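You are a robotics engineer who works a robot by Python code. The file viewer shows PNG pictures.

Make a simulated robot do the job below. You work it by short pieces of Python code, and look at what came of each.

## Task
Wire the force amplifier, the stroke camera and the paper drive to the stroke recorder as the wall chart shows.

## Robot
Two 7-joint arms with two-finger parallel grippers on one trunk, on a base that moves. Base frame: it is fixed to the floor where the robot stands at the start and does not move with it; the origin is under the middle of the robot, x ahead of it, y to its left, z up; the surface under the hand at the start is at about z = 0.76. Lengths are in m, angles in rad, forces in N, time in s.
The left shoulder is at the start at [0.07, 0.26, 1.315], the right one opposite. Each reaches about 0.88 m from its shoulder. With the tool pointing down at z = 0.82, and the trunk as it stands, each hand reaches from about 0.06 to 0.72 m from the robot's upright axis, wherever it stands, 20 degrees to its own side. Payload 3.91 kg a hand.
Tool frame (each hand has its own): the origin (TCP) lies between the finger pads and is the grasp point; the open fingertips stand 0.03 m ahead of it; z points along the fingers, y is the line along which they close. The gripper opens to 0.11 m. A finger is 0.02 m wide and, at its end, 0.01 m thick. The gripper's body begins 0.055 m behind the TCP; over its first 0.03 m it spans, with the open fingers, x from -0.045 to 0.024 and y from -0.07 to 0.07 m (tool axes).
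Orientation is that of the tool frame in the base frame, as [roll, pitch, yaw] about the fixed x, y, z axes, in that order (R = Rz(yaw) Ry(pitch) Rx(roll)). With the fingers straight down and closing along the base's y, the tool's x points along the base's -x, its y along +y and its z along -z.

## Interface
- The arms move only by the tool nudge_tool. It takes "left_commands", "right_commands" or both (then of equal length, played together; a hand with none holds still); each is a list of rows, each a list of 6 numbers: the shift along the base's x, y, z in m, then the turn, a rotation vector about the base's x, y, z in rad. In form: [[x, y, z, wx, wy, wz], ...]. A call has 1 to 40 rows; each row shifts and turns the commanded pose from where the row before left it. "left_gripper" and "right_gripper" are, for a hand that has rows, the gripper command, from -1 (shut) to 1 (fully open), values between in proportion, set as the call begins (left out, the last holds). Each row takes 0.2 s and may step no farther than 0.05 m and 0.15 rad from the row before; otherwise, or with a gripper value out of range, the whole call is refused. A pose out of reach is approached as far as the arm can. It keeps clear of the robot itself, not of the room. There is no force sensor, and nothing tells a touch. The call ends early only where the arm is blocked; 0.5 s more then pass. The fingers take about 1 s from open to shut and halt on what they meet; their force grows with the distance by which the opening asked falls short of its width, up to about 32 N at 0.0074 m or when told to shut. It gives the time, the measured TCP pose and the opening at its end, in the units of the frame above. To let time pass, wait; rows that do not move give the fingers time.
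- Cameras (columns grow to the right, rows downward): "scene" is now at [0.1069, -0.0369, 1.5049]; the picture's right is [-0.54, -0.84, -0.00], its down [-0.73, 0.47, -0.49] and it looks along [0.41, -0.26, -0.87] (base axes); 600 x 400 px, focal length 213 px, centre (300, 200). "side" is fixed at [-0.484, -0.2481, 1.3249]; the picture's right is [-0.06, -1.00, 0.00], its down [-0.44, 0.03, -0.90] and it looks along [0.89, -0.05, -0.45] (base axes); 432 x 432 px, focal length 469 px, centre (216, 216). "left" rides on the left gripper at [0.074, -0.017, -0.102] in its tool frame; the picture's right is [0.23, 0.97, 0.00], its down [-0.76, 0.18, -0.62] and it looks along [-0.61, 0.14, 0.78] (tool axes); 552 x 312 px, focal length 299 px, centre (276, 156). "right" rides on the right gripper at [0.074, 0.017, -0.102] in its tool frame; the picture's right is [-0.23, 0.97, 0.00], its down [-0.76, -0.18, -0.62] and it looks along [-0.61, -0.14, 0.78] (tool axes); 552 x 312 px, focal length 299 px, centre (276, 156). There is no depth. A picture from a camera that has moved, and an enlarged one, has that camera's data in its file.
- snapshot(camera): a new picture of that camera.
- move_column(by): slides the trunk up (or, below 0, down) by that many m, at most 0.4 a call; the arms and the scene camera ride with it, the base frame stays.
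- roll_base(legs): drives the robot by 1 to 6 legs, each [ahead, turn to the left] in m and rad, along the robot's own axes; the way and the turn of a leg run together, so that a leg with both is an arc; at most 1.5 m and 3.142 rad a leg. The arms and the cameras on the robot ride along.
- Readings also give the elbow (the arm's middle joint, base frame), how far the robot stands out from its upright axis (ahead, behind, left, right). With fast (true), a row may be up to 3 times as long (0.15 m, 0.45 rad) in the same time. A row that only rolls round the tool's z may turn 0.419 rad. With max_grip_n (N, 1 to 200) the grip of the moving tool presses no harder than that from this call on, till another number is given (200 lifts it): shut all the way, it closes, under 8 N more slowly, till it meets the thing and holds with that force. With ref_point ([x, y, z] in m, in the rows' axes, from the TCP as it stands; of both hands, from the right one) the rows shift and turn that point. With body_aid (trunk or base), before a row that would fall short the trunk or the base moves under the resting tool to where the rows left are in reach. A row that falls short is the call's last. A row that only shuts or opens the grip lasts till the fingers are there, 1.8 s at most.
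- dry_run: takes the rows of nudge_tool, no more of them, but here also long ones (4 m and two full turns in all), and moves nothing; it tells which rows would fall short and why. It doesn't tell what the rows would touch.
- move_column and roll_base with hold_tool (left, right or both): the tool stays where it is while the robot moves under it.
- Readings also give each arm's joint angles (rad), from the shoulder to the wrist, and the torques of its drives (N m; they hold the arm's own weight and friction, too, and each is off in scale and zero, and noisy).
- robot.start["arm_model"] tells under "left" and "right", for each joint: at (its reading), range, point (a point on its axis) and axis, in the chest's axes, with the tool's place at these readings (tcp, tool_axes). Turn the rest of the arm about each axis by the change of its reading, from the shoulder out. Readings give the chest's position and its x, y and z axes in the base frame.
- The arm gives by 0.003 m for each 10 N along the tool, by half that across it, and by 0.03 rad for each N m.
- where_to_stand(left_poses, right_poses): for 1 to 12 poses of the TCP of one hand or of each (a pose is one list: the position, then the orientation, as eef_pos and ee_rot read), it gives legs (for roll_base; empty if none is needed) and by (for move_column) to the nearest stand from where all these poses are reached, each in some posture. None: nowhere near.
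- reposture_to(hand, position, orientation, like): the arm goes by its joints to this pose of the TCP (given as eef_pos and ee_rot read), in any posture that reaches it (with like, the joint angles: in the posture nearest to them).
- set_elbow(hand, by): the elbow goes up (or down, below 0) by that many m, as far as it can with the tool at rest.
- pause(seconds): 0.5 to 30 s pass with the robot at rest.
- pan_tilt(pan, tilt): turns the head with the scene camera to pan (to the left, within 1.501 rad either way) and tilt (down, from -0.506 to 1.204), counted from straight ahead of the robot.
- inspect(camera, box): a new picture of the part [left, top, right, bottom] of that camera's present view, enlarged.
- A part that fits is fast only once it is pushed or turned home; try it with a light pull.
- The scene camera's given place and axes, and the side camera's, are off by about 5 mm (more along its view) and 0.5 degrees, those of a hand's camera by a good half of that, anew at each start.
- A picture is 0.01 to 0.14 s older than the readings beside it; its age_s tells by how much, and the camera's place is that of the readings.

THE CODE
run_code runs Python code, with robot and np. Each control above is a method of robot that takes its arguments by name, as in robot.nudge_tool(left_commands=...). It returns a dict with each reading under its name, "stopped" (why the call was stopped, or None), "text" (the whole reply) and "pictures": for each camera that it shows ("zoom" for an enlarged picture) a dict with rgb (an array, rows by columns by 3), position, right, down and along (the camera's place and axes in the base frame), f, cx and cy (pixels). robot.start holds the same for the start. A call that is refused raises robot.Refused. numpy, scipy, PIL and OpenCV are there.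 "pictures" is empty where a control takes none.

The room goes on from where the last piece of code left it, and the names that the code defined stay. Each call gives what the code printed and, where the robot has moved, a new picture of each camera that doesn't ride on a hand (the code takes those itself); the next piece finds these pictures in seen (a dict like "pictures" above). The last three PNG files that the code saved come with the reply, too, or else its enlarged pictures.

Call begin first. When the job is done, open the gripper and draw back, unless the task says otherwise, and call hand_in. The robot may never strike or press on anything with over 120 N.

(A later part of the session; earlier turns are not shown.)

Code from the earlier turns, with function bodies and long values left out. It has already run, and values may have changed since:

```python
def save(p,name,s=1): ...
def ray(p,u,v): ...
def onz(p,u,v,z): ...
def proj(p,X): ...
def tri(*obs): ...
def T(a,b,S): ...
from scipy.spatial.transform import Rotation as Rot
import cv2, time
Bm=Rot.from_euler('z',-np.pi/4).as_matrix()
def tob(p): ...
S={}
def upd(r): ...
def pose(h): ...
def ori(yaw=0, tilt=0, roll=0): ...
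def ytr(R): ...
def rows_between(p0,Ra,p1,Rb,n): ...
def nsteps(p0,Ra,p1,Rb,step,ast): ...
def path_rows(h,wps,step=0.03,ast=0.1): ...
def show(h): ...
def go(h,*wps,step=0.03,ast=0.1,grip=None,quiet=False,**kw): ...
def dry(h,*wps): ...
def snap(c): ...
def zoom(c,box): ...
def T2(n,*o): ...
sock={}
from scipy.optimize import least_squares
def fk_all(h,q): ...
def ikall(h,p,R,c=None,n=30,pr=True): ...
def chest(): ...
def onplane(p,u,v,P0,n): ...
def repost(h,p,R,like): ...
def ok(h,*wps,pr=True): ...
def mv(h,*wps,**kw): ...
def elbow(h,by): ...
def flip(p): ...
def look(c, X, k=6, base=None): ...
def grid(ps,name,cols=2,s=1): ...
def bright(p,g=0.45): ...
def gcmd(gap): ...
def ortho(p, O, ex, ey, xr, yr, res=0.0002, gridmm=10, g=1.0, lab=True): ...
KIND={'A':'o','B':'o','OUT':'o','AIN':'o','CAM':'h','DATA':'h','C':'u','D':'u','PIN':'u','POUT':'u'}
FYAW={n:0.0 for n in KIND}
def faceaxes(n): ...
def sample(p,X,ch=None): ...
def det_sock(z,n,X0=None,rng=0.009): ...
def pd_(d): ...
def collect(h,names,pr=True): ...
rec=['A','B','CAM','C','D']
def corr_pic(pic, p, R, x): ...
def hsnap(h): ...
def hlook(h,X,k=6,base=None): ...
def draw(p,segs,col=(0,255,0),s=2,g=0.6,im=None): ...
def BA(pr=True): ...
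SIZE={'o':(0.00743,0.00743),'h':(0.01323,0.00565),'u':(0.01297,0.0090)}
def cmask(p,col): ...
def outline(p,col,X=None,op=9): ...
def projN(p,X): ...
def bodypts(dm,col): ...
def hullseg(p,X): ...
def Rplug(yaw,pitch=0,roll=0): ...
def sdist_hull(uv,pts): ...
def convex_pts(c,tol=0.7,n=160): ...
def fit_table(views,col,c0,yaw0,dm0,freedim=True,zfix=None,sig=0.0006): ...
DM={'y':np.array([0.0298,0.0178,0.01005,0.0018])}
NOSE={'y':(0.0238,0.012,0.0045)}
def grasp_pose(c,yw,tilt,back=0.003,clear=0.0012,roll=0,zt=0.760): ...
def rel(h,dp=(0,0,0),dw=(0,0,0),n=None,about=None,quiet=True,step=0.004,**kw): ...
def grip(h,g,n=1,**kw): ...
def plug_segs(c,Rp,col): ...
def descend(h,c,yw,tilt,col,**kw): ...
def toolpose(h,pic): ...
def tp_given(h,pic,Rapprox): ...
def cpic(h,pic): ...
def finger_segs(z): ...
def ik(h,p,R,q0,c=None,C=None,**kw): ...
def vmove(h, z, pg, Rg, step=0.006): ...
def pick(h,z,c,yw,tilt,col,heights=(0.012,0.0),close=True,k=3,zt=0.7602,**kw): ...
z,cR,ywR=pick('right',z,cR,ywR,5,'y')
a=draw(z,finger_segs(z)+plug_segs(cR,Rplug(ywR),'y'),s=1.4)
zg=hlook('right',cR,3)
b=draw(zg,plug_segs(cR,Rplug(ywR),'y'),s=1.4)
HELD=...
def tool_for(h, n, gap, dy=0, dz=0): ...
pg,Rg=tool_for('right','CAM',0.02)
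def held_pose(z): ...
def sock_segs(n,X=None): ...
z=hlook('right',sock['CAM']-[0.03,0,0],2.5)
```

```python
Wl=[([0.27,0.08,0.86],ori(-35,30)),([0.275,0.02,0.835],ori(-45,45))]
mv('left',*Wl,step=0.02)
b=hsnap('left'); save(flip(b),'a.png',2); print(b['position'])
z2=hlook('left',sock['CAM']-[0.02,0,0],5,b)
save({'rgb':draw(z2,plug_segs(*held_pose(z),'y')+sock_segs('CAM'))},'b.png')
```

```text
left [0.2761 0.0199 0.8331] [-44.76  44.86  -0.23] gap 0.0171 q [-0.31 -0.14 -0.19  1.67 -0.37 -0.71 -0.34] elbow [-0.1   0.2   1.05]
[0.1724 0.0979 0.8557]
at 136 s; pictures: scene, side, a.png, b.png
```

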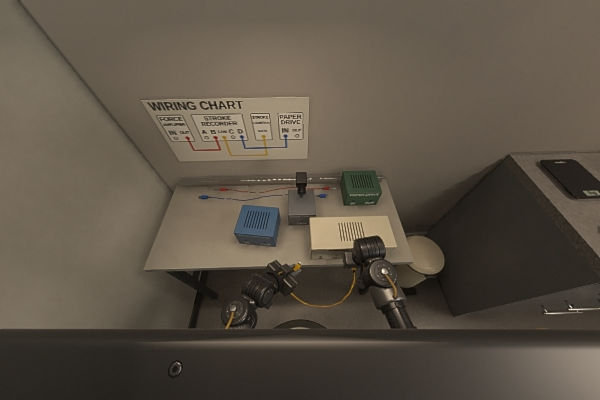

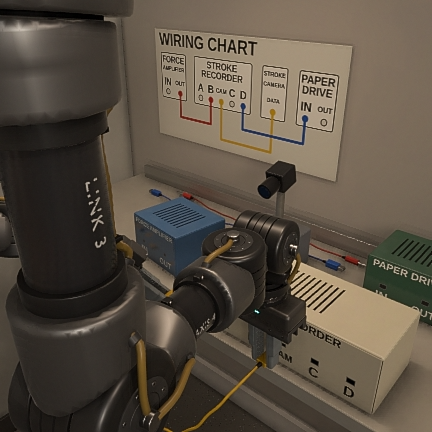

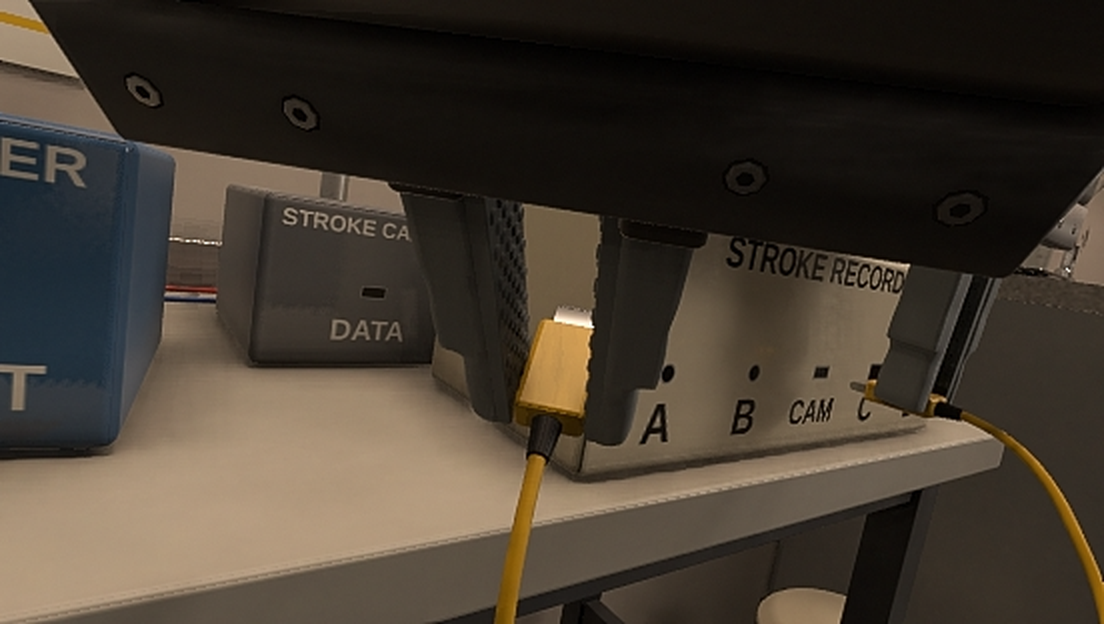

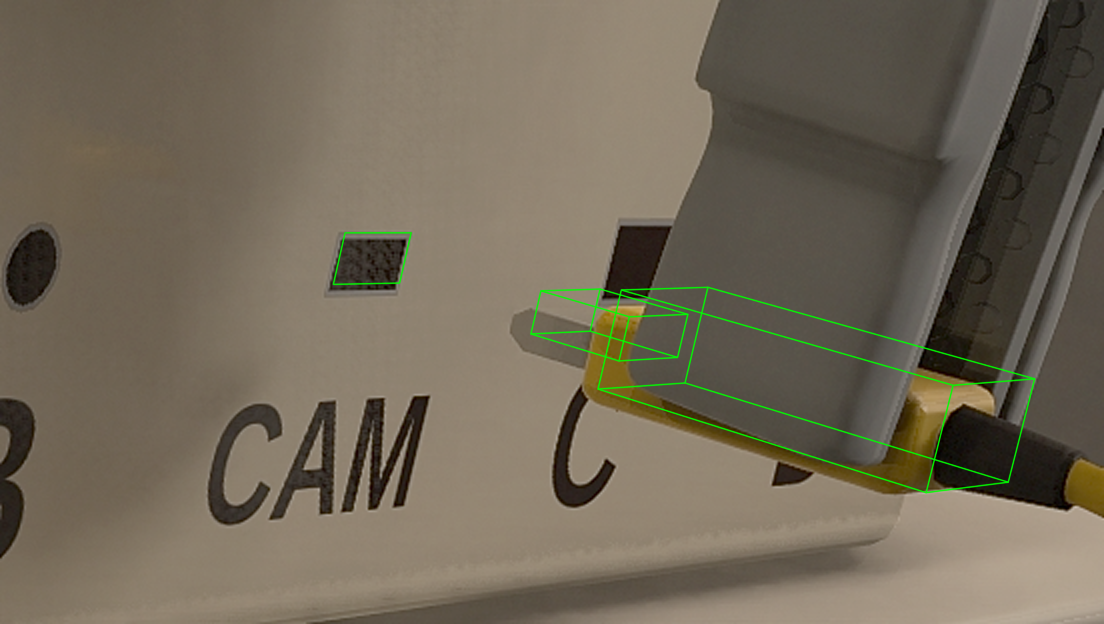

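```python
CORR={'left':(np.zeros(3),np.eye(3),np.zeros(3)),'right':(np.zeros(3),np.eye(3),np.zeros(3))}
def shiftpic(z,cr):
    t,dR,o=cr; q=dict(z); q['position']=o+t+dR@(z['position']-o)
    for k in('right','down','along'): q[k]=dR@z[k]
    if 'tp' in z: q['tp']=o+t+dR@(z['tp']-o); q['tR']=dR@z['tR']
    return q
def locate(h,names,pr=True,rng=0.004):
    base=hsnap(h); obs=[]
    for n in names:
        u,v=proj(base,sock[n])
        if (sock[n]-base['position'])@base['along']<0.05 or not(10<u<542 and 10<v<230): continue
        z=hlook(h,sock[n],6,base); d=det_sock(z,n,rng=rng)
        good=d['rms']<0.00007 and d['score']>0.3 and abs(d['w']/SIZE[KIND[n]][0]-1)<0.04 and abs(d['h']/SIZE[KIND[n]][1]-1)<0.06
        if pr: print('   ',n,good,(d['X']-sock[n])*1e3,'w %.2f h %.2f rms %.3f'%(d['w']*1e3,d['h']*1e3,d['rms']*1e3))
        if good: obs.append(d)
    o=base['position']
    def f(x):
        cr=(x[:3],Rot.from_rotvec(x[3:]).as_matrix(),o); r=list(x[:3]/0.0009)+list(x[3:]/0.0015)
        for d in obs:
            z=shiftpic(d['z'],cr); r+=list((proj(z,sock[d['n']])-d['uv'])/0.6)
            r.append((d['w']*((sock[d['n']]-z['position'])@z['along'])/d['dist']-SIZE[KIND[d['n']]][0])/0.00007)
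        return np.array(r)
    s=least_squares(f,np.zeros(6),x_scale=0.001); x=s.x
    if pr: print(h,'cam shift',x*1e3,'n',len(obs),'chi',np.abs(s.fun).max().round(1))
    CORR[h]=(x[:3],Rot.from_rotvec(x[3:]).as_matrix(),o)
    return shiftpic(base,CORR[h])
def llook(h,X,k,base):
    return shiftpic(cpic(h,look(h,X,k,base)),CORR[h])
def tip_err(z,n):
    c,Rp=held_pose(z); ein,er,ez=faceaxes(n); t=c+Rp[:,0]*NOSE[HELD[z['h']]['col']][0]-sock[n]
    e=Rot.from_matrix(Rplug(FYAW[n]).T@Rp).as_euler('ZYX',degrees=True)
    print('tip: in %.2f left %.2f up %.2f mm; yaw %.2f pitch(down) %.2f roll %.2f'%(t@ein*1e3,-t@er*1e3,t[2]*1e3,*e))
    return np.array([t@ein,-t@er,t[2]]),e
def oseg(im,segs,p,O,ex,ey,xr,yr,res,col=(0,255,0)):
    nrm=np.cross(ex,ey)
    def f(X):
        o=p['position']; d=X-o; Y=o+d*((O-o)@nrm)/(d@nrm)-O
        return (int(16*(Y@ex-xr[0])/res),int(16*(yr[1]-Y@ey)/res))
    for a,b in segs: cv2.line(im,f(a),f(b),col,1,cv2.LINE_AA,4)
    return im
def sideview(zo,c,Rp,col,side=1,res=0.00005,xr=(0.0,0.036),yr=(-0.012,0.012),segs=None,g=0.6):
    O=c+side*Rp[:,1]*(NOSE[col][1]/2 if col!='r' else 0)
    ex=Rp[:,0]; im=ortho(zo,O,ex,Rp[:,2],xr,yr,res,2,g)
    return oseg(im,segs if segs is not None else plug_segs(c,Rp,col),zo,O,ex,Rp[:,2],xr,yr,res)
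def topview(z,c,Rp,col,res=0.00005,xr=(-0.012,0.012),yr=(0.006,0.030),segs=None,g=0.6):
    O=c+Rp[:,2]*(NOSE[col][2]/2 if col!='r' else 0)
    im=ortho(z,O,-Rp[:,1],Rp[:,0],xr,yr,res,2,g)
    return oseg(im,segs if segs is not None else plug_segs(c,Rp,col),z,O,-Rp[:,1],Rp[:,0],xr,yr,res)
br=locate('right',rec); bl=locate('left',rec+['DATA'])
tip_err(br,'CAM'); c,Rp=held_pose(br)
zr=llook('right',c+Rp[:,0]*0.018,6,br); zl=llook('left',c+Rp[:,0]*0.015,6,bl)
save({'rgb':np.hstack([sideview(zl,c,Rp,'y'),topview(zr,c,Rp,'y')])},'a.png',1.25)
```

```text
A True [ 0.0072 -1.0126 -0.2091] w 7.40 h 7.40 rms 0.045
    B True [ 0.0066 -0.9292 -0.0952] w 7.41 h 7.41 rms 0.039
    CAM True [ 0.0063 -0.885   0.02  ] w 13.24 h 5.65 rms 0.015
    C True [ 0.0048 -0.675   0.14  ] w 13.34 h 9.00 rms 0.020
    D True [ 0.0059 -0.83    0.23  ] w 13.03 h 9.02 rms 0.000
right cam shift [-0.1483  0.504   0.1488  2.2862  0.0094  0.5292] n 5 chi 5.5
    A True [-0.0012  0.1609 -0.3981] w 7.43 h 7.43 rms 0.032
    B True [-0.002   0.2768 -0.5723] w 7.42 h 7.42 rms 0.034
    CAM True [-0.0042  0.59   -0.685 ] w 13.19 h 5.74 rms 0.030
    C False [-0.0109  1.52   -0.82  ] w 12.17 h 9.06 rms 0.035
    D False [ 0.0317 -4.4349 -3.7   ] w 13.52 h 9.00 rms 0.370
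    DATA True [0.    0.825 0.28 ] w 13.28 h 5.73 rms 0.040
left cam shift [ 0.8096 -0.15    0.1455 -2.7941  2.2319 -1.9646] n 4 chi 1.9
tip: in -19.81 left -0.01 up 0.31 mm; yaw -0.27 pitch(down) 0.14 roll -0.21
at 136 s; pictures: a.png
```

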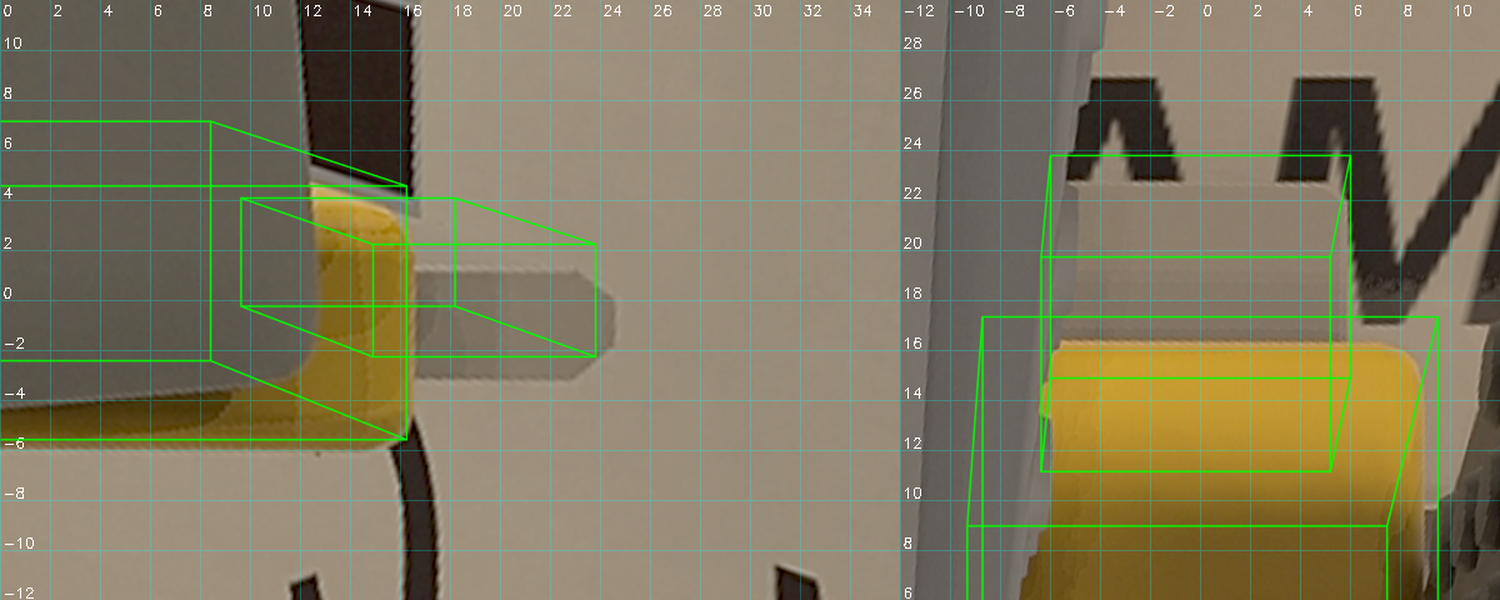

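```python
def adjust_held(h,z,fwd=0,left=0,up=0,pitch=0):
    Hd=HELD[h]; Hd['c']=Hd['c']+Hd['R']@(np.array([fwd,left,up])/1e3); Hd['R']=Hd['R']@Rplug(0,pitch)
def aim(h,z,n,depth,rot=True,step=0.004,dy=0,dz=0):
    t,e=tip_err(z,n); c,Rp=held_pose(z); tip=c+Rp[:,0]*NOSE[HELD[h]['col']][0]
    Rf=Rplug(FYAW[n]); dp=Rf@(np.array([depth,dy,dz])-t)
    dw=np.degrees(Rot.from_matrix(Rf@Rp.T).as_rotvec()) if rot else np.zeros(3)
    if rot and HELD[h]['col']=='r': dw=dw-Rf[:,0]*(dw@Rf[:,0])
    dR=Rot.from_rotvec(np.radians(dw)).as_matrix(); dp=dp+(np.eye(3)-dR)@(tip-z['tp'])
    return rel(h,dp,dw,step=step)
def check(h,n,names,o=None,bo=None,name='a.png',side=1,pr=False,k=6):
    b=locate(h,names,pr=pr); t,e=tip_err(b,n); c,Rp=held_pose(b); col=HELD[h]['col']
    xn=NOSE[col][0]
    z=llook(h,c+Rp[:,0]*(xn-0.004),k,b); sg=plug_segs(c,Rp,col)[12:]+sock_segs(n)
    ims=[draw(z,sg,s=1.4),cv2.resize(bright(z,0.6)['rgb'],None,fx=1.4,fy=1.4,interpolation=cv2.INTER_CUBIC)]
    if o:
        zo=llook(o,c+Rp[:,0]*(xn-0.004),6,bo)
        ims+=[draw(zo,sg,s=1.4),cv2.resize(bright(zo,0.6)['rgb'],None,fx=1.4,fy=1.4,interpolation=cv2.INTER_CUBIC)]
    grid(ims,name); return b
adjust_held('right',br,0.7,0,-1.0)
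aim('right',br,'CAM',-0.003)
br=check('right','CAM',rec,'left',bl,pr=True)
```

```text
tip: in -19.11 left -0.02 up -0.69 mm; yaw -0.27 pitch(down) 0.14 roll -0.21
    A True [-0.0033  0.4594 -0.4708] w 7.43 h 7.43 rms 0.037
    B True [-0.0025  0.3515 -0.3131] w 7.43 h 7.43 rms 0.032
    CAM False [-0.0016  0.22   -0.36  ] w 13.07 h 6.09 rms 0.000
    C True [-0.0028  0.385  -0.01  ] w 13.00 h 9.02 rms 0.000
    D True [-0.0036  0.51    0.12  ] w 12.99 h 9.00 rms 0.000
right cam shift [ 0.0063 -0.3192  0.1853  1.0897 -0.0556 -1.2244] n 4 chi 0.8
tip: in -3.77 left -0.38 up -0.51 mm; yaw 0.23 pitch(down) 0.15 roll 0.30
at 137 s; pictures: scene, side, a.png
```

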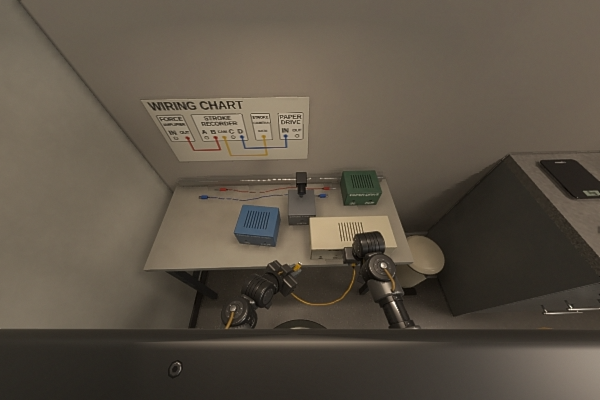

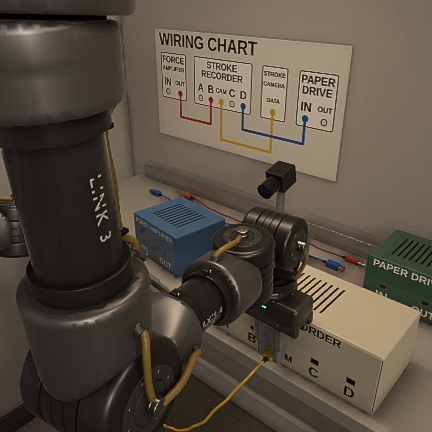

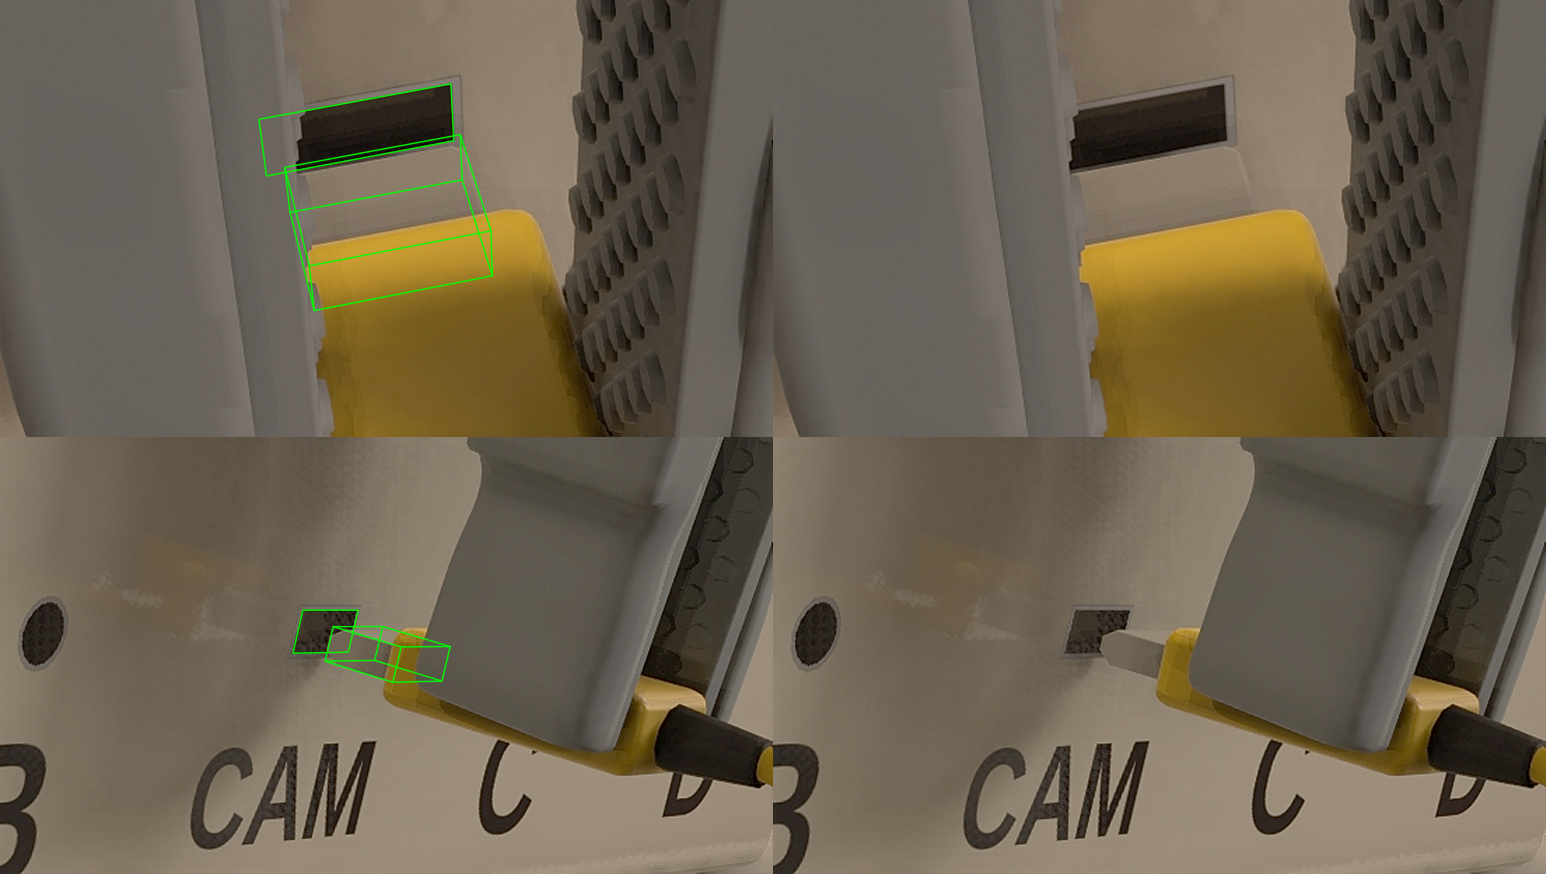

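```python
aim('right',br,'CAM',-0.001,rot=False,step=0.002)
br=locate('right',rec,pr=False)
aim('right',br,'CAM',0.003,rot=False,step=0.0015)
br=check('right','CAM',rec,'left',bl)
print(S['right_joint torques'])
```

```text
tip: in -3.77 left -0.38 up -0.51 mm; yaw 0.23 pitch(down) 0.15 roll 0.30
tip: in -0.91 left 0.63 up -0.53 mm; yaw 0.23 pitch(down) 0.10 roll 0.29
tip: in 1.41 left 0.28 up 0.02 mm; yaw 0.23 pitch(down) 0.20 roll 0.29
[10.25, 0.33, -0.53, 9.52, 0.22, 0.73, 0.07]
at 139 s; pictures: scene, side, a.png
```

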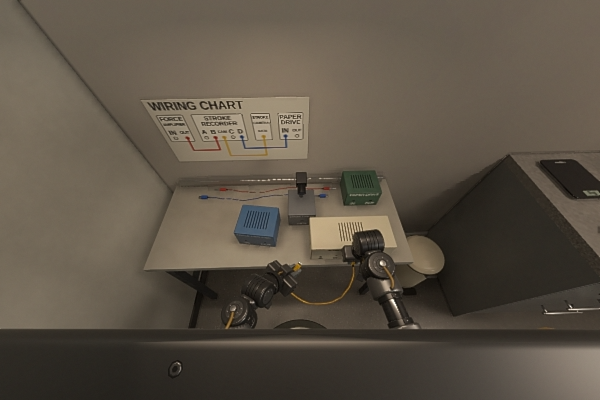

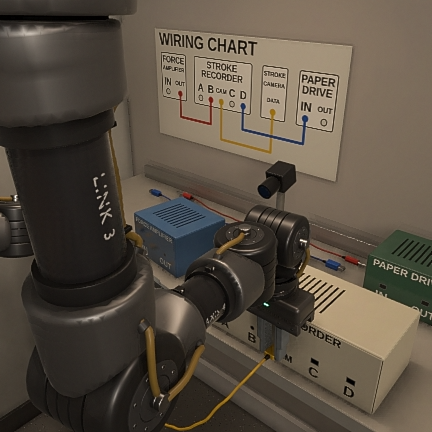

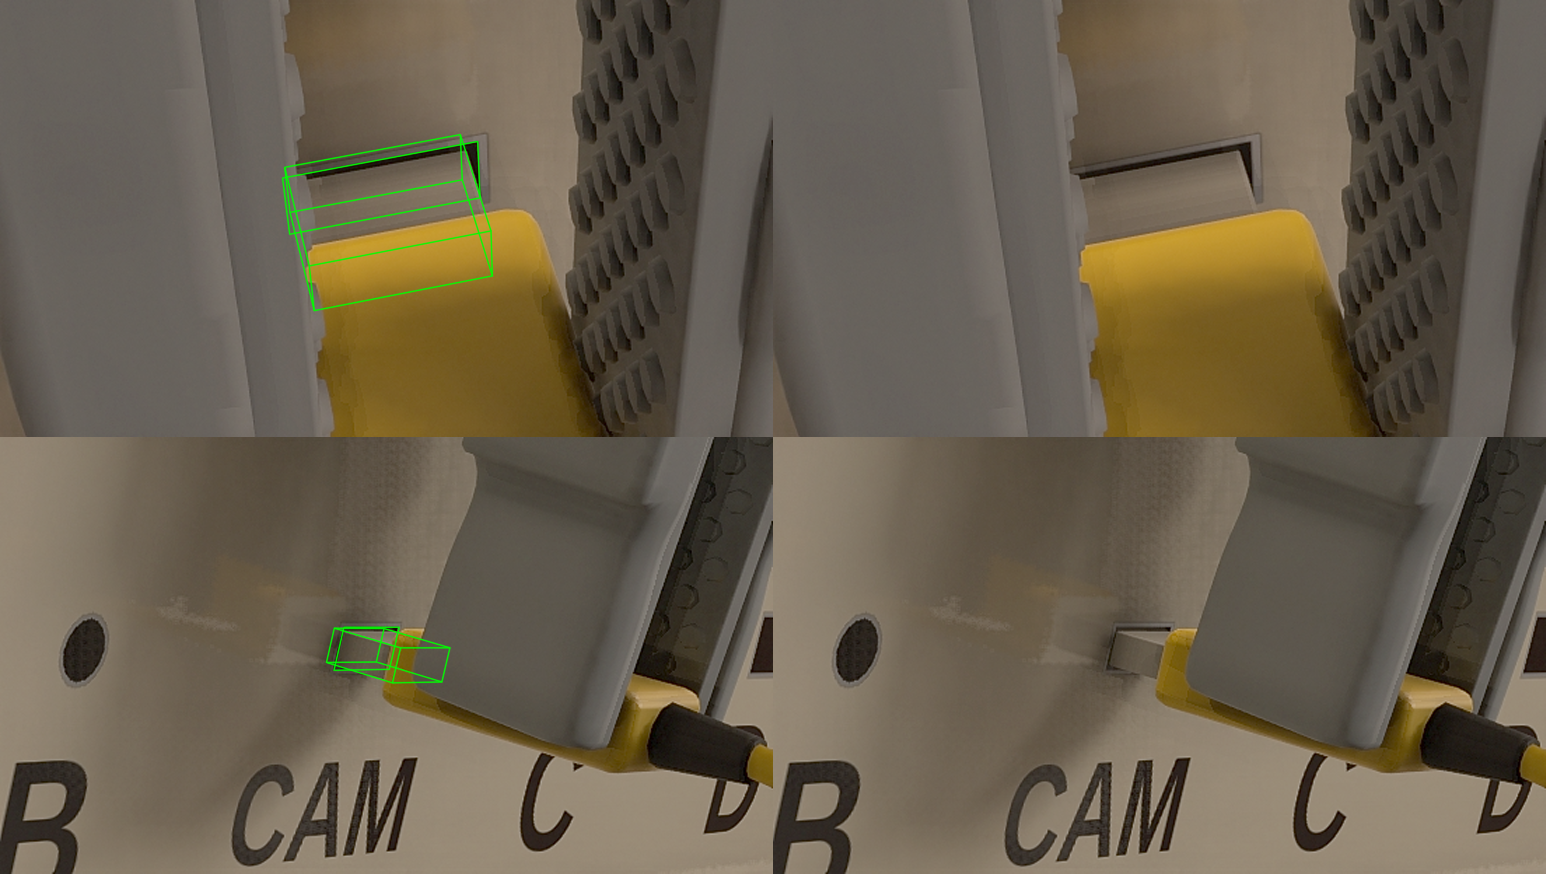

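```python
def push(h,n,mm,dy=0,dz=0,step=0.001):
    Rf=Rplug(FYAW[n]); rel(h,Rf@(np.array([mm,dy,dz])/1e3),step=step); print('tq',S[h+'_joint torques'])
push('right','CAM',3)
br=check('right','CAM',rec,'left',bl)
```

```text
tq [13.33, -0.04, 0.16, 10.06, 0.09, 1.36, 0.19]
tip: in 3.18 left 0.14 up -0.00 mm; yaw 0.27 pitch(down) 0.30 roll 0.30
at 140 s; pictures: scene, side, a.png
```

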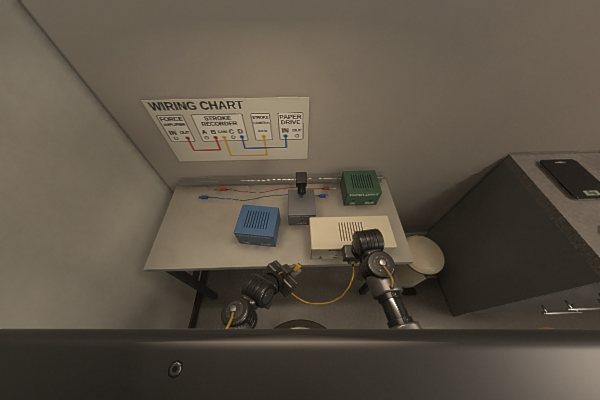

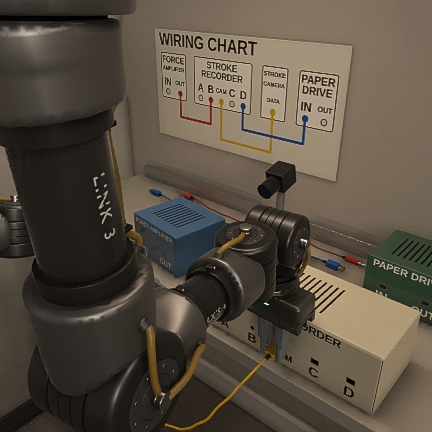

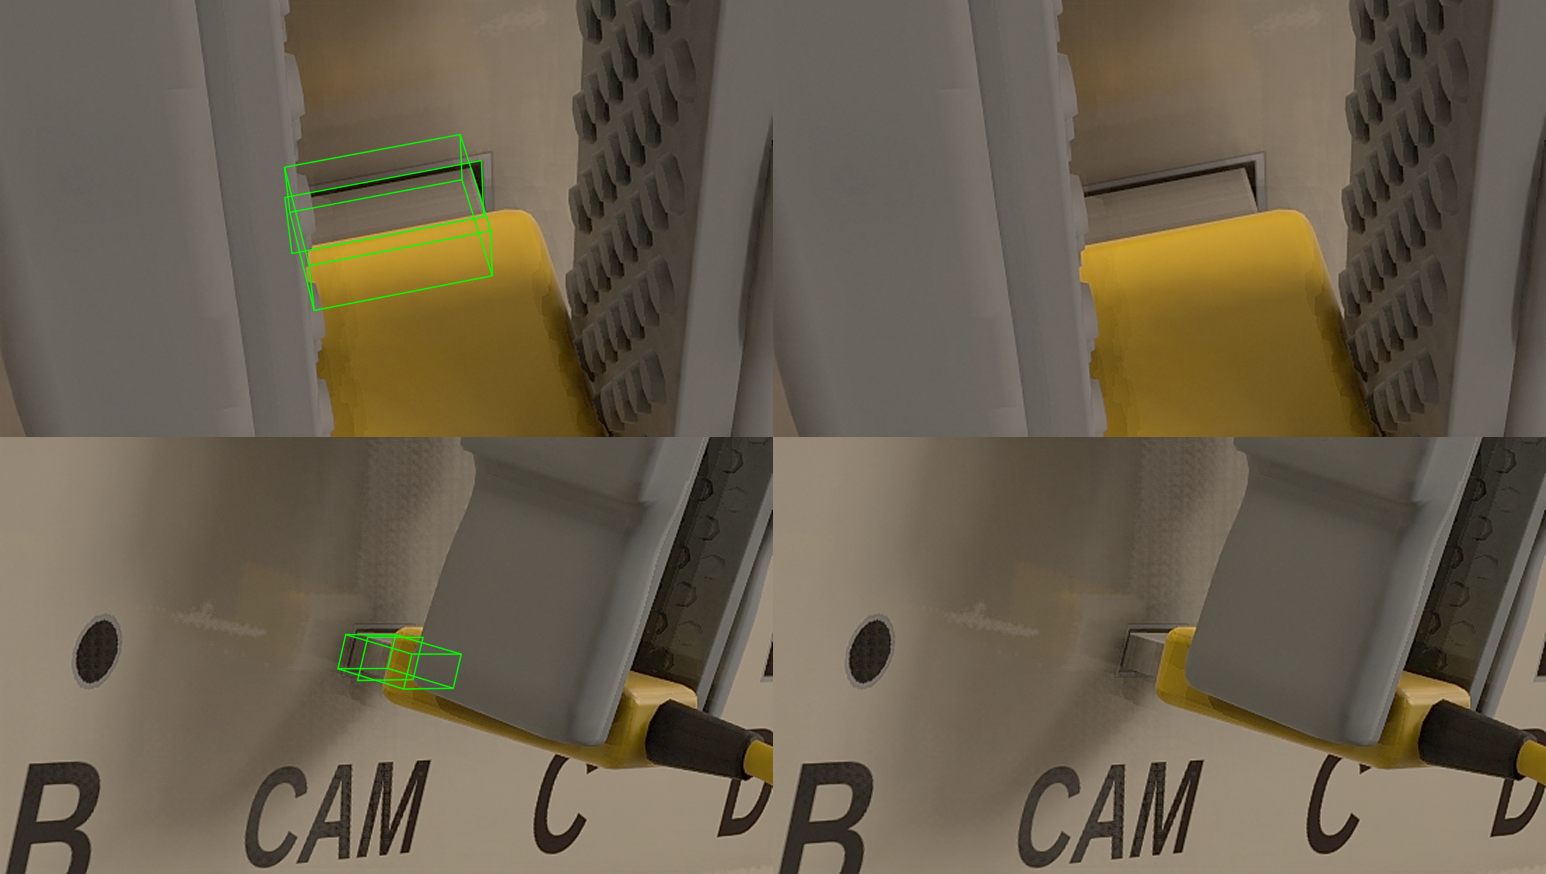

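```python
def freeze(z,base):
    # give picture z the pose of base (a camera that has not moved)
    q=dict(z); s=np.sign(z['right']@base['right'])
    q['position']=base['position']; q['along']=base['along']; q['right']=s*base['right']; q['down']=s*base['down']; return q
_llook=llook
def llook(h,X,k,base): 
    z=freeze(look(h,X,k,base),base)
    for kk in('tp','tR','h','gap'): z[kk]=base[kk]
    return z
for i in range(3):
    push('right','CAM',2)
    br=locate('right',rec,pr=False); tip_err(br,'CAM'); print('   cam shift',CORR['right'][0]*1e3)
br=check('right','CAM',rec,'left',bl)
```

```text
tq [14.7, -0.42, 0.23, 10.29, 0.11, 2.02, 0.08]
tip: in 3.93 left 0.10 up -0.00 mm; yaw 0.28 pitch(down) 0.43 roll 0.28
   cam shift [ 0.4473 -0.0624  0.6365]
tq [15.87, 0.36, 0.08, 9.98, 0.26, 2.5, 0.09]
tip: in 4.93 left 0.09 up -0.03 mm; yaw 0.27 pitch(down) 0.44 roll 0.26
   cam shift [-0.996  -1.4622  0.6281]
tq [14.31, -0.07, -0.1, 8.95, 0.15, 2.14, 0.09]
tip: in 8.75 left 0.04 up -0.06 mm; yaw 0.27 pitch(down) 0.36 roll 0.26
   cam shift [ 0.74   -0.8521 -0.2669]
tip: in 8.75 left 0.04 up -0.06 mm; yaw 0.27 pitch(down) 0.36 roll 0.26
at 142 s; pictures: scene, side, a.png
```

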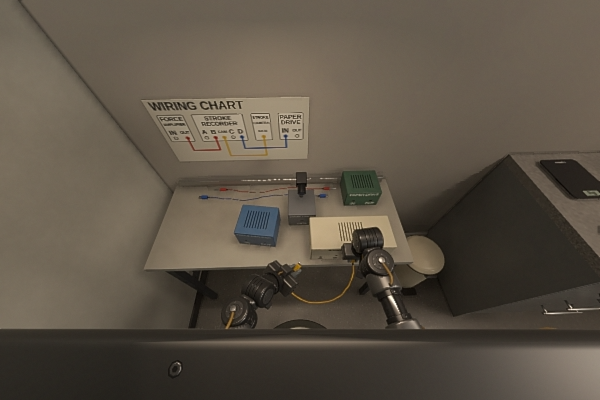

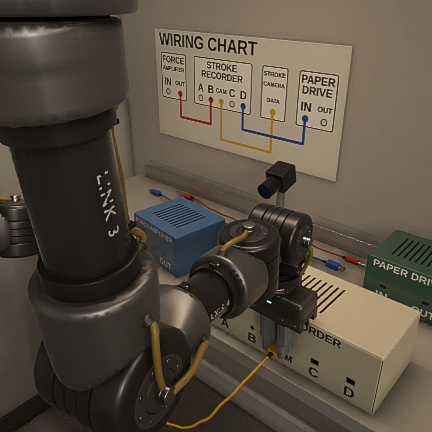

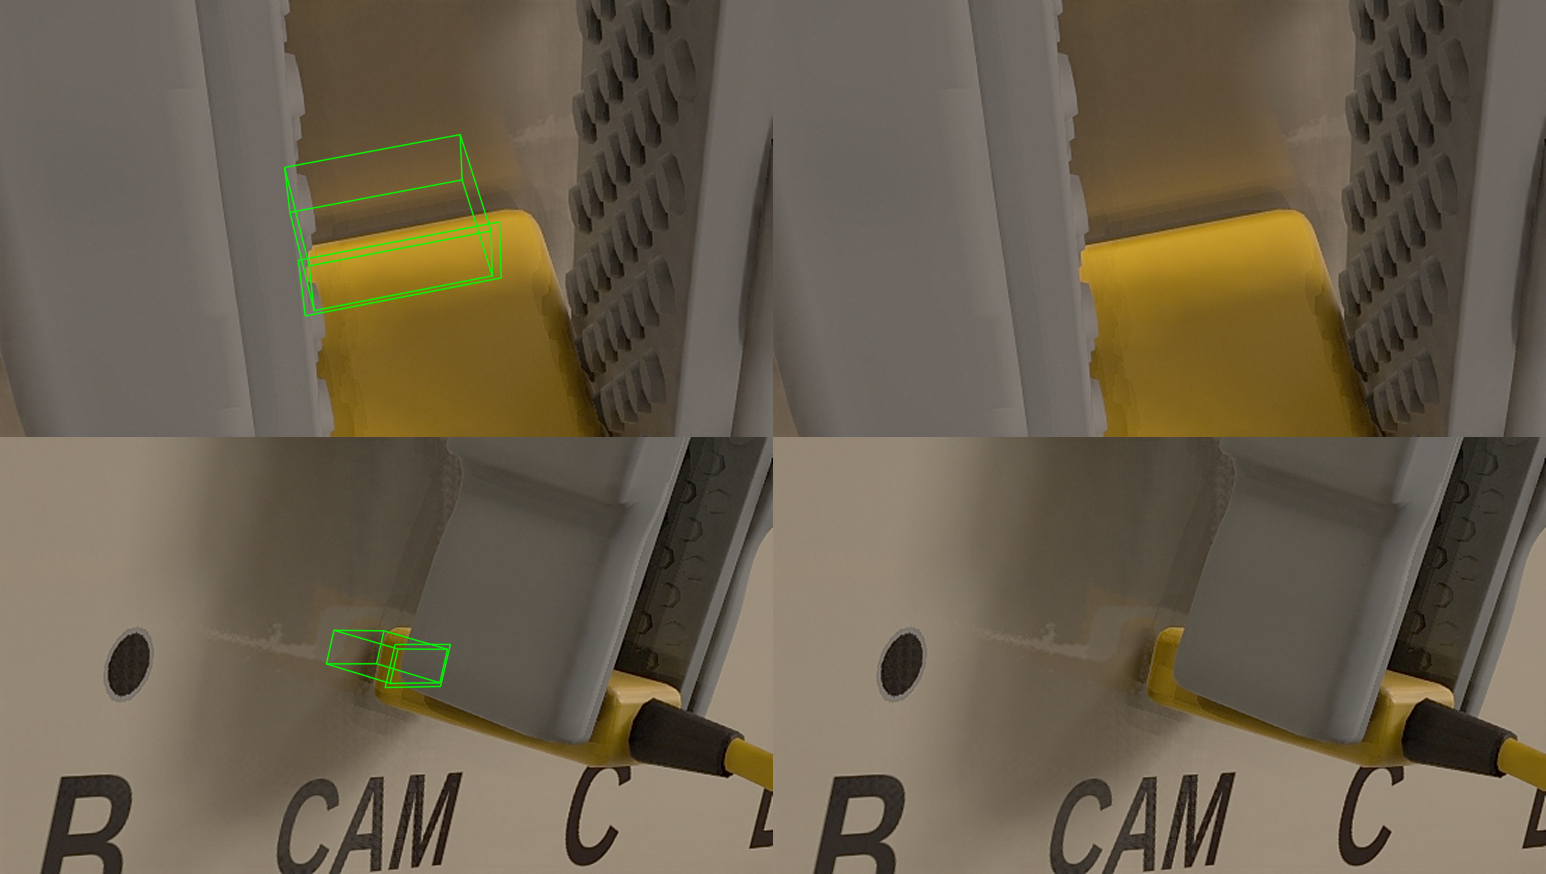

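```python
push('right','CAM',1); br=locate('right',rec,pr=False); tip_err(br,'CAM')
push('right','CAM',-4); br=locate('right',rec,pr=False); tip_err(br,'CAM')
push('right','CAM',-1.2); br=locate('right',rec,pr=False); tip_err(br,'CAM')
push('right','CAM',1.4); br=locate('right',rec,pr=False); tip_err(br,'CAM')
for n in('A','B','DATA'):
    d=det_sock(llook('left',sock[n],6,bl),n); print(n,(d['X']-sock[n])*1e3)
br=check('right','CAM',rec,'left',bl)
```

```text
tq [13.71, 0.19, -0.01, 9.77, 0.25, 1.93, 0.08]
tip: in 8.99 left 0.04 up -0.09 mm; yaw 0.26 pitch(down) 0.36 roll 0.26
tq [10.9, 1.16, -0.41, 9.39, 0.45, 0.43, 0.15]
tip: in 9.01 left 0.03 up -0.02 mm; yaw 0.36 pitch(down) 0.08 roll 0.36
tq [9.74, 1.12, -0.49, 9.25, 0.22, 0.0, 0.15]
tip: in 9.01 left 0.02 up -0.01 mm; yaw 0.28 pitch(down) -0.07 roll 0.34
tq [10.45, 1.14, 0.44, 8.44, 0.39, -0.19, 0.12]
tip: in 9.01 left 0.01 up -0.02 mm; yaw 0.32 pitch(down) -0.15 roll 0.35
A [ 0.001  -0.1334  0.7019]
B [ 0.0007 -0.1018  0.6907]
DATA [0.    0.015 0.885]
tip: in 9.01 left 0.01 up -0.02 mm; yaw 0.32 pitch(down) -0.15 roll 0.34
at 145 s; pictures: scene, side, a.png
```

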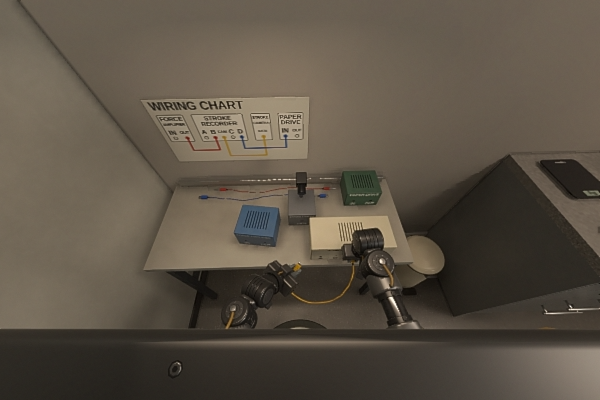

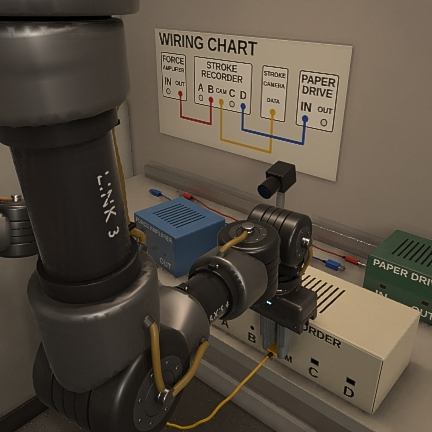

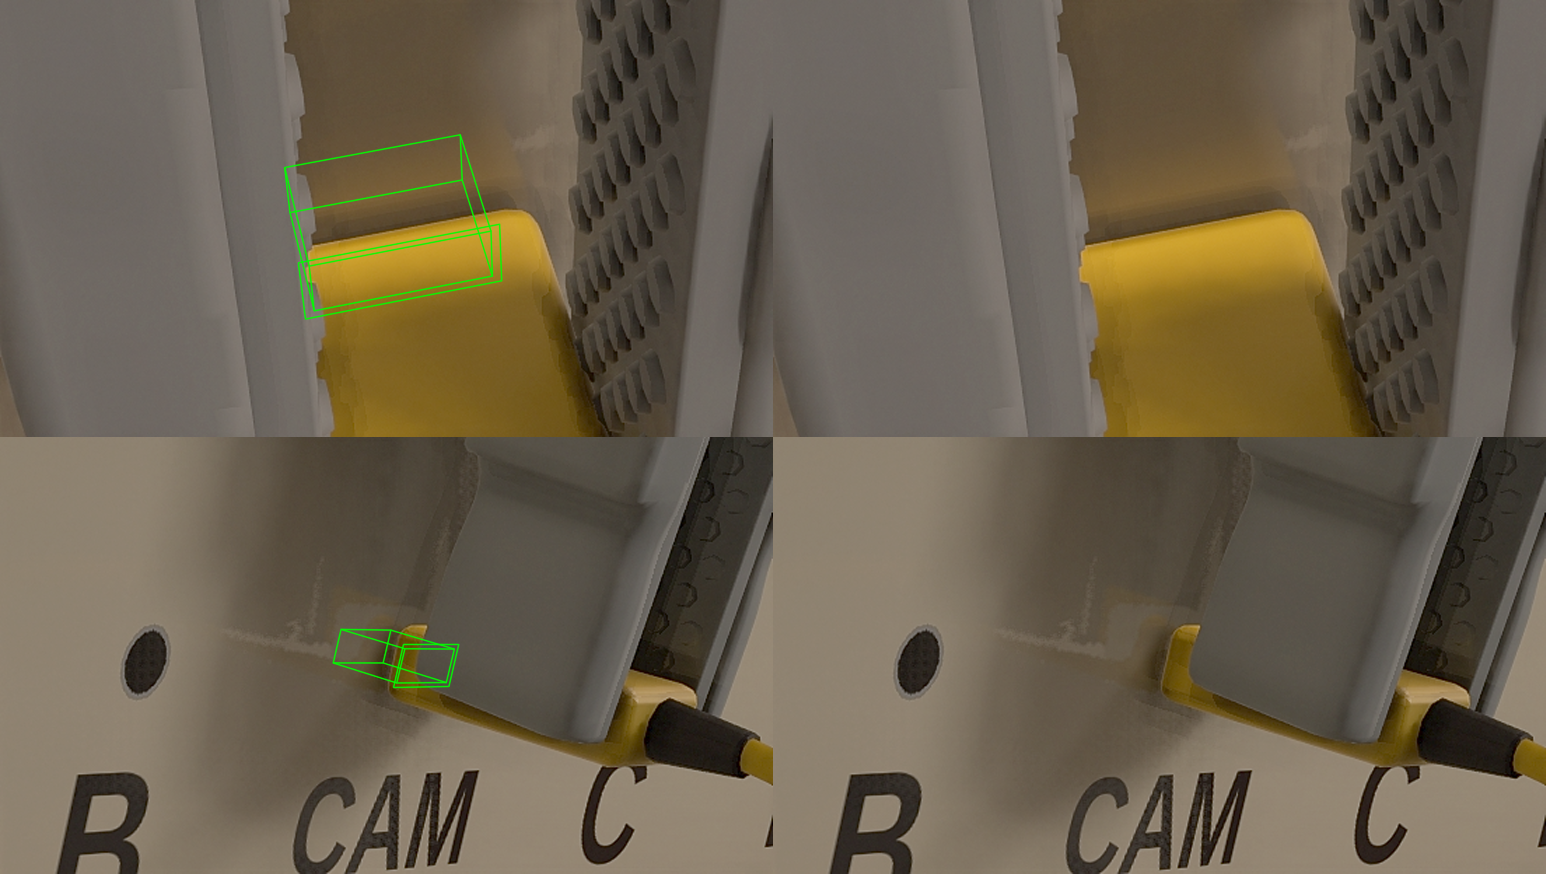

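```python
push('right','CAM',-1.3); br=locate('right',rec,pr=False); tip_err(br,'CAM')
push('right','CAM',2.0); br=locate('right',rec,pr=False); tip_err(br,'CAM')
grip('right',gcmd(0.032))
rel('right',(-0.005,0,0.03),step=0.008,quiet=False)
bl=locate('left',rec+['DATA'],pr=False); br=locate('right',rec,pr=False)
def seated_pose(n,col): 
    Rp=Rplug(FYAW[n]); return sock[n]-Rp[:,0]*(DM[col][0]/2+0.0001),Rp
c,Rp=seated_pose('CAM','y')
grid([draw(llook('left',c,6,bl),plug_segs(c,Rp,'y')[:12],s=1.4),draw(llook('right',c,4,br),plug_segs(c,Rp,'y')[:12],s=1.4)],'a.png')
```

```text
tq [10.2, 1.41, -0.27, 8.04, 0.22, 0.11, 0.15]
tip: in 9.01 left 0.01 up -0.01 mm; yaw 0.27 pitch(down) -0.08 roll 0.35
tq [12.38, -0.25, 0.27, 8.71, 0.16, 0.47, 0.02]
tip: in 9.02 left 0.01 up -0.03 mm; yaw 0.27 pitch(down) -0.02 roll 0.31
right gap 0.0321
right [ 0.3169 -0.2118  0.8631] [0.64 4.81 0.21] gap 0.0321 q [-0.03  0.02 -0.19  1.76  0.04 -1.64  0.12] elbow [-0.01 -0.27  1.04]
at 147 s; pictures: scene, side, a.png
```

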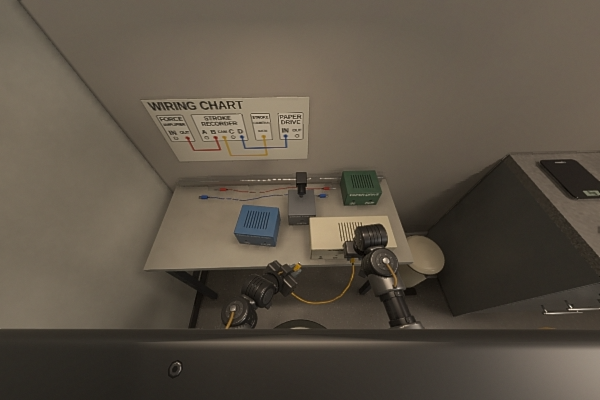

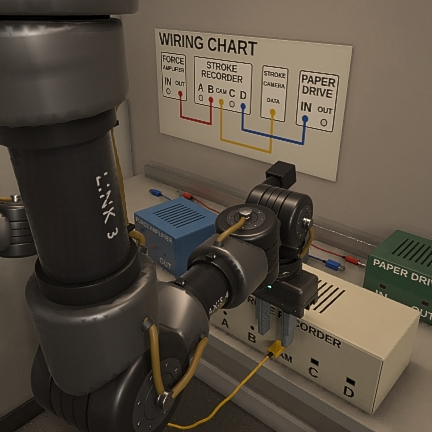

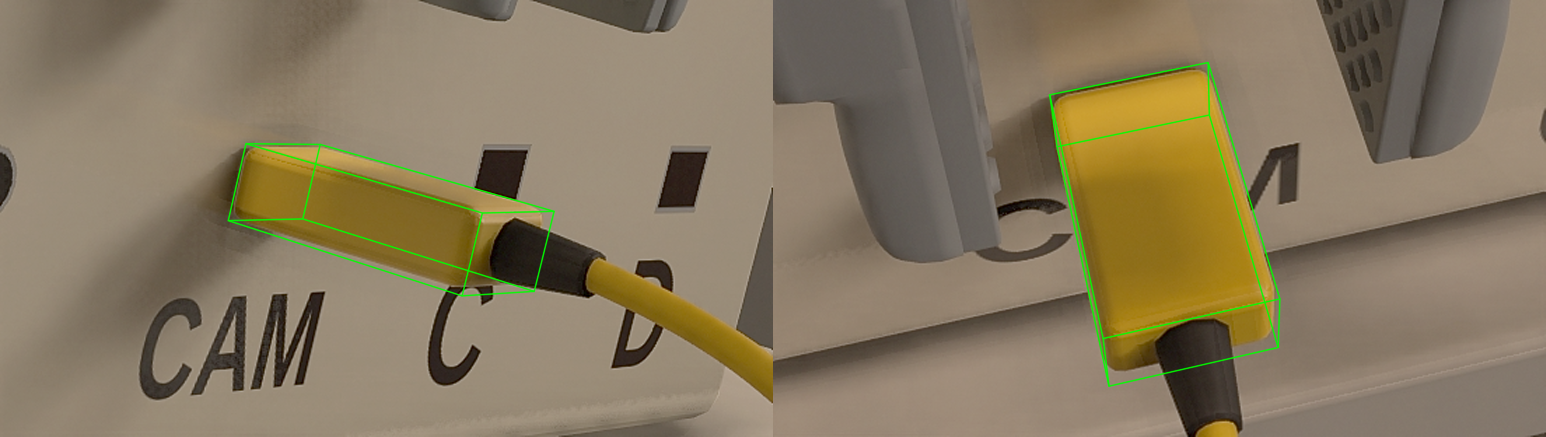

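```python
z2s=tob({**z2,'position':Bm@z2['position'],'right':Bm@z2['right'],'down':Bm@z2['down'],'along':Bm@z2['along']}) if 0 else None
mv('right',([0.29,-0.27,0.89],ori(10,20)),([0.265,-0.33,0.84],ori(35,42)),grip=1.0,step=0.02)
pg,Rg=tool_for('left','A',0.03,dy=0.02,dz=0.005)
mv('left',([0.27,-0.02,0.86],ori(-20,20)),(pg,Rg),step=0.02)
bl=locate('left',rec+['DATA','OUT']); br=locate('right',rec)
c,Rp=held_pose(bl); tip_err(bl,'A')
zl=llook('left',c+Rp[:,0]*0.018,6,bl); zr=llook('right',c+Rp[:,0]*0.005,6,br)
save({'rgb':np.hstack([sideview(zr,c,Rp,'y',side=-1,xr=(-0.02,0.03)),topview(zl,c,Rp,'y')])},'a.png',1.1)
save(flip(br),'b.png',2)
zs_=zoom('scene',[270,165,400,255]); 
save({'rgb':ortho(zs_,np.array([0,0,0.855]),np.array([0,-1.,0]),np.array([1.,0,0]),(-0.06,0.40),(0.44,0.76),0.0004,20,0.7)},'c.png')
```

```text
right [ 0.2652 -0.3286  0.8419] [34.85 42.11  0.03] gap 0.1095 q [-0.26  0.14  0.51  1.67 -1.15 -0.58  0.06] elbow [-0.1  -0.33  1.05]
left hand would fall short: row 12 (row 12: the arm would meet the robot's body; short by 0.006 m and 0.052 rad; another posture of the arm reaches the last pose; with body_aid the robot looks for a place from which the rows are in reach)
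Traceback (most recent call last):
  File "code54", line 5, in <module>
    mv('left',([0.27,-0.02,0.86],ori(-20,20)),(pg,Rg),step=0.02)
    ~~^^^^^^^^^^^^^^^^^^^^^^^^^^^^^^^^^^^^^^^^^^^^^^^^^^^^^^^^^^
  File "code14", line 11, in mv
    raise RuntimeError('not in reach')
RuntimeError: not in reach
at 151 s; pictures: scene, side
```

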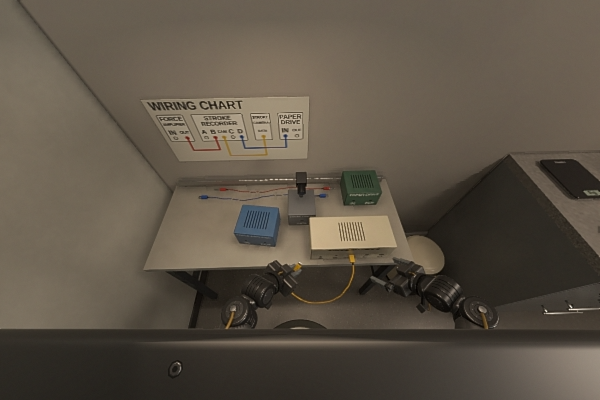

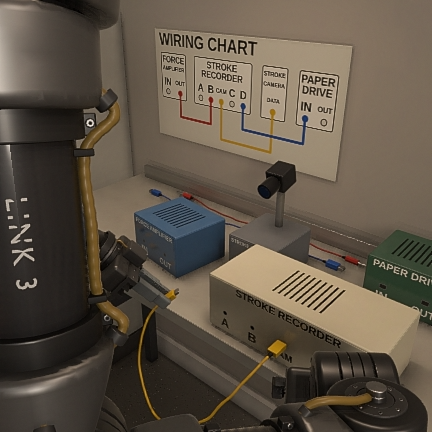

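```python
pg,Rg=tool_for('left','A',0.025,dy=0.06,dz=0.005)
mv('left',([0.27,0.0,0.86],ori(-20,20)),(pg,Rg),step=0.02)
mv('right',([0.265,-0.29,0.845],ori(42,42)),step=0.02)
bl=locate('left',rec+['DATA','OUT']); br=locate('right',rec)
c,Rp=held_pose(bl); tip_err(bl,'A')
zl=llook('left',c+Rp[:,0]*0.018,6,bl); zr=llook('right',c+Rp[:,0]*0.005,6,br)
save({'rgb':np.hstack([sideview(zr,c,Rp,'y',side=-1,xr=(-0.02,0.03)),topview(zl,c,Rp,'y')])},'a.png',1.1)
save(flip(br),'b.png',2)
zs_=zoom('scene',[270,165,400,255]); 
save({'rgb':ortho(zs_,np.array([0,0,0.855]),np.array([0,-1.,0]),np.array([1.,0,0]),(-0.06,0.40),(0.44,0.76),0.0004,20,0.7)},'c.png')
```

```text
left [ 0.283  -0.0314  0.839 ] [0.18 4.98 0.26] gap 0.0171 q [ 0.16 -0.13 -0.95  1.4   0.64 -1.54  0.34] elbow [0.06 0.19 1.05]
right [ 0.2645 -0.2898  0.8439] [42.23 42.11 -0.11] gap 0.1095 q [-0.25  0.14  0.44  1.68 -1.19 -0.6   0.04] elbow [-0.09 -0.32  1.05]
    A True [-0.0046  0.637   1.9198] w 7.39 h 7.39 rms 0.039
    B True [-0.0082  1.1484  1.985 ] w 7.40 h 7.40 rms 0.033
left cam shift [-0.9865 -0.2626 -0.7912  0.2148  0.672  -0.5546] n 2 chi 1.1
    A True [ 0.0019 -0.2694 -0.06  ] w 7.43 h 7.43 rms 0.041
    B True [ 0.0033 -0.4638 -0.0794] w 7.41 h 7.41 rms 0.032
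    CAM False [ 0.0266 -3.7149 -0.915 ] w 12.60 h 5.12 rms 0.280
    C True [ 0.0055 -0.775  -0.125 ] w 13.02 h 9.03 rms 0.010
    D True [ 0.0061 -0.85   -0.17  ] w 13.03 h 9.02 rms 0.000
right cam shift [ 0.352   0.9875  0.0293 -0.4774 -0.082  -0.163 ] n 4 chi 1.1
tip: in -24.69 left 60.54 up 6.65 mm; yaw -0.32 pitch(down) -0.10 roll 0.29
at 156 s; pictures: scene, side, a.png, b.png, c.png
```

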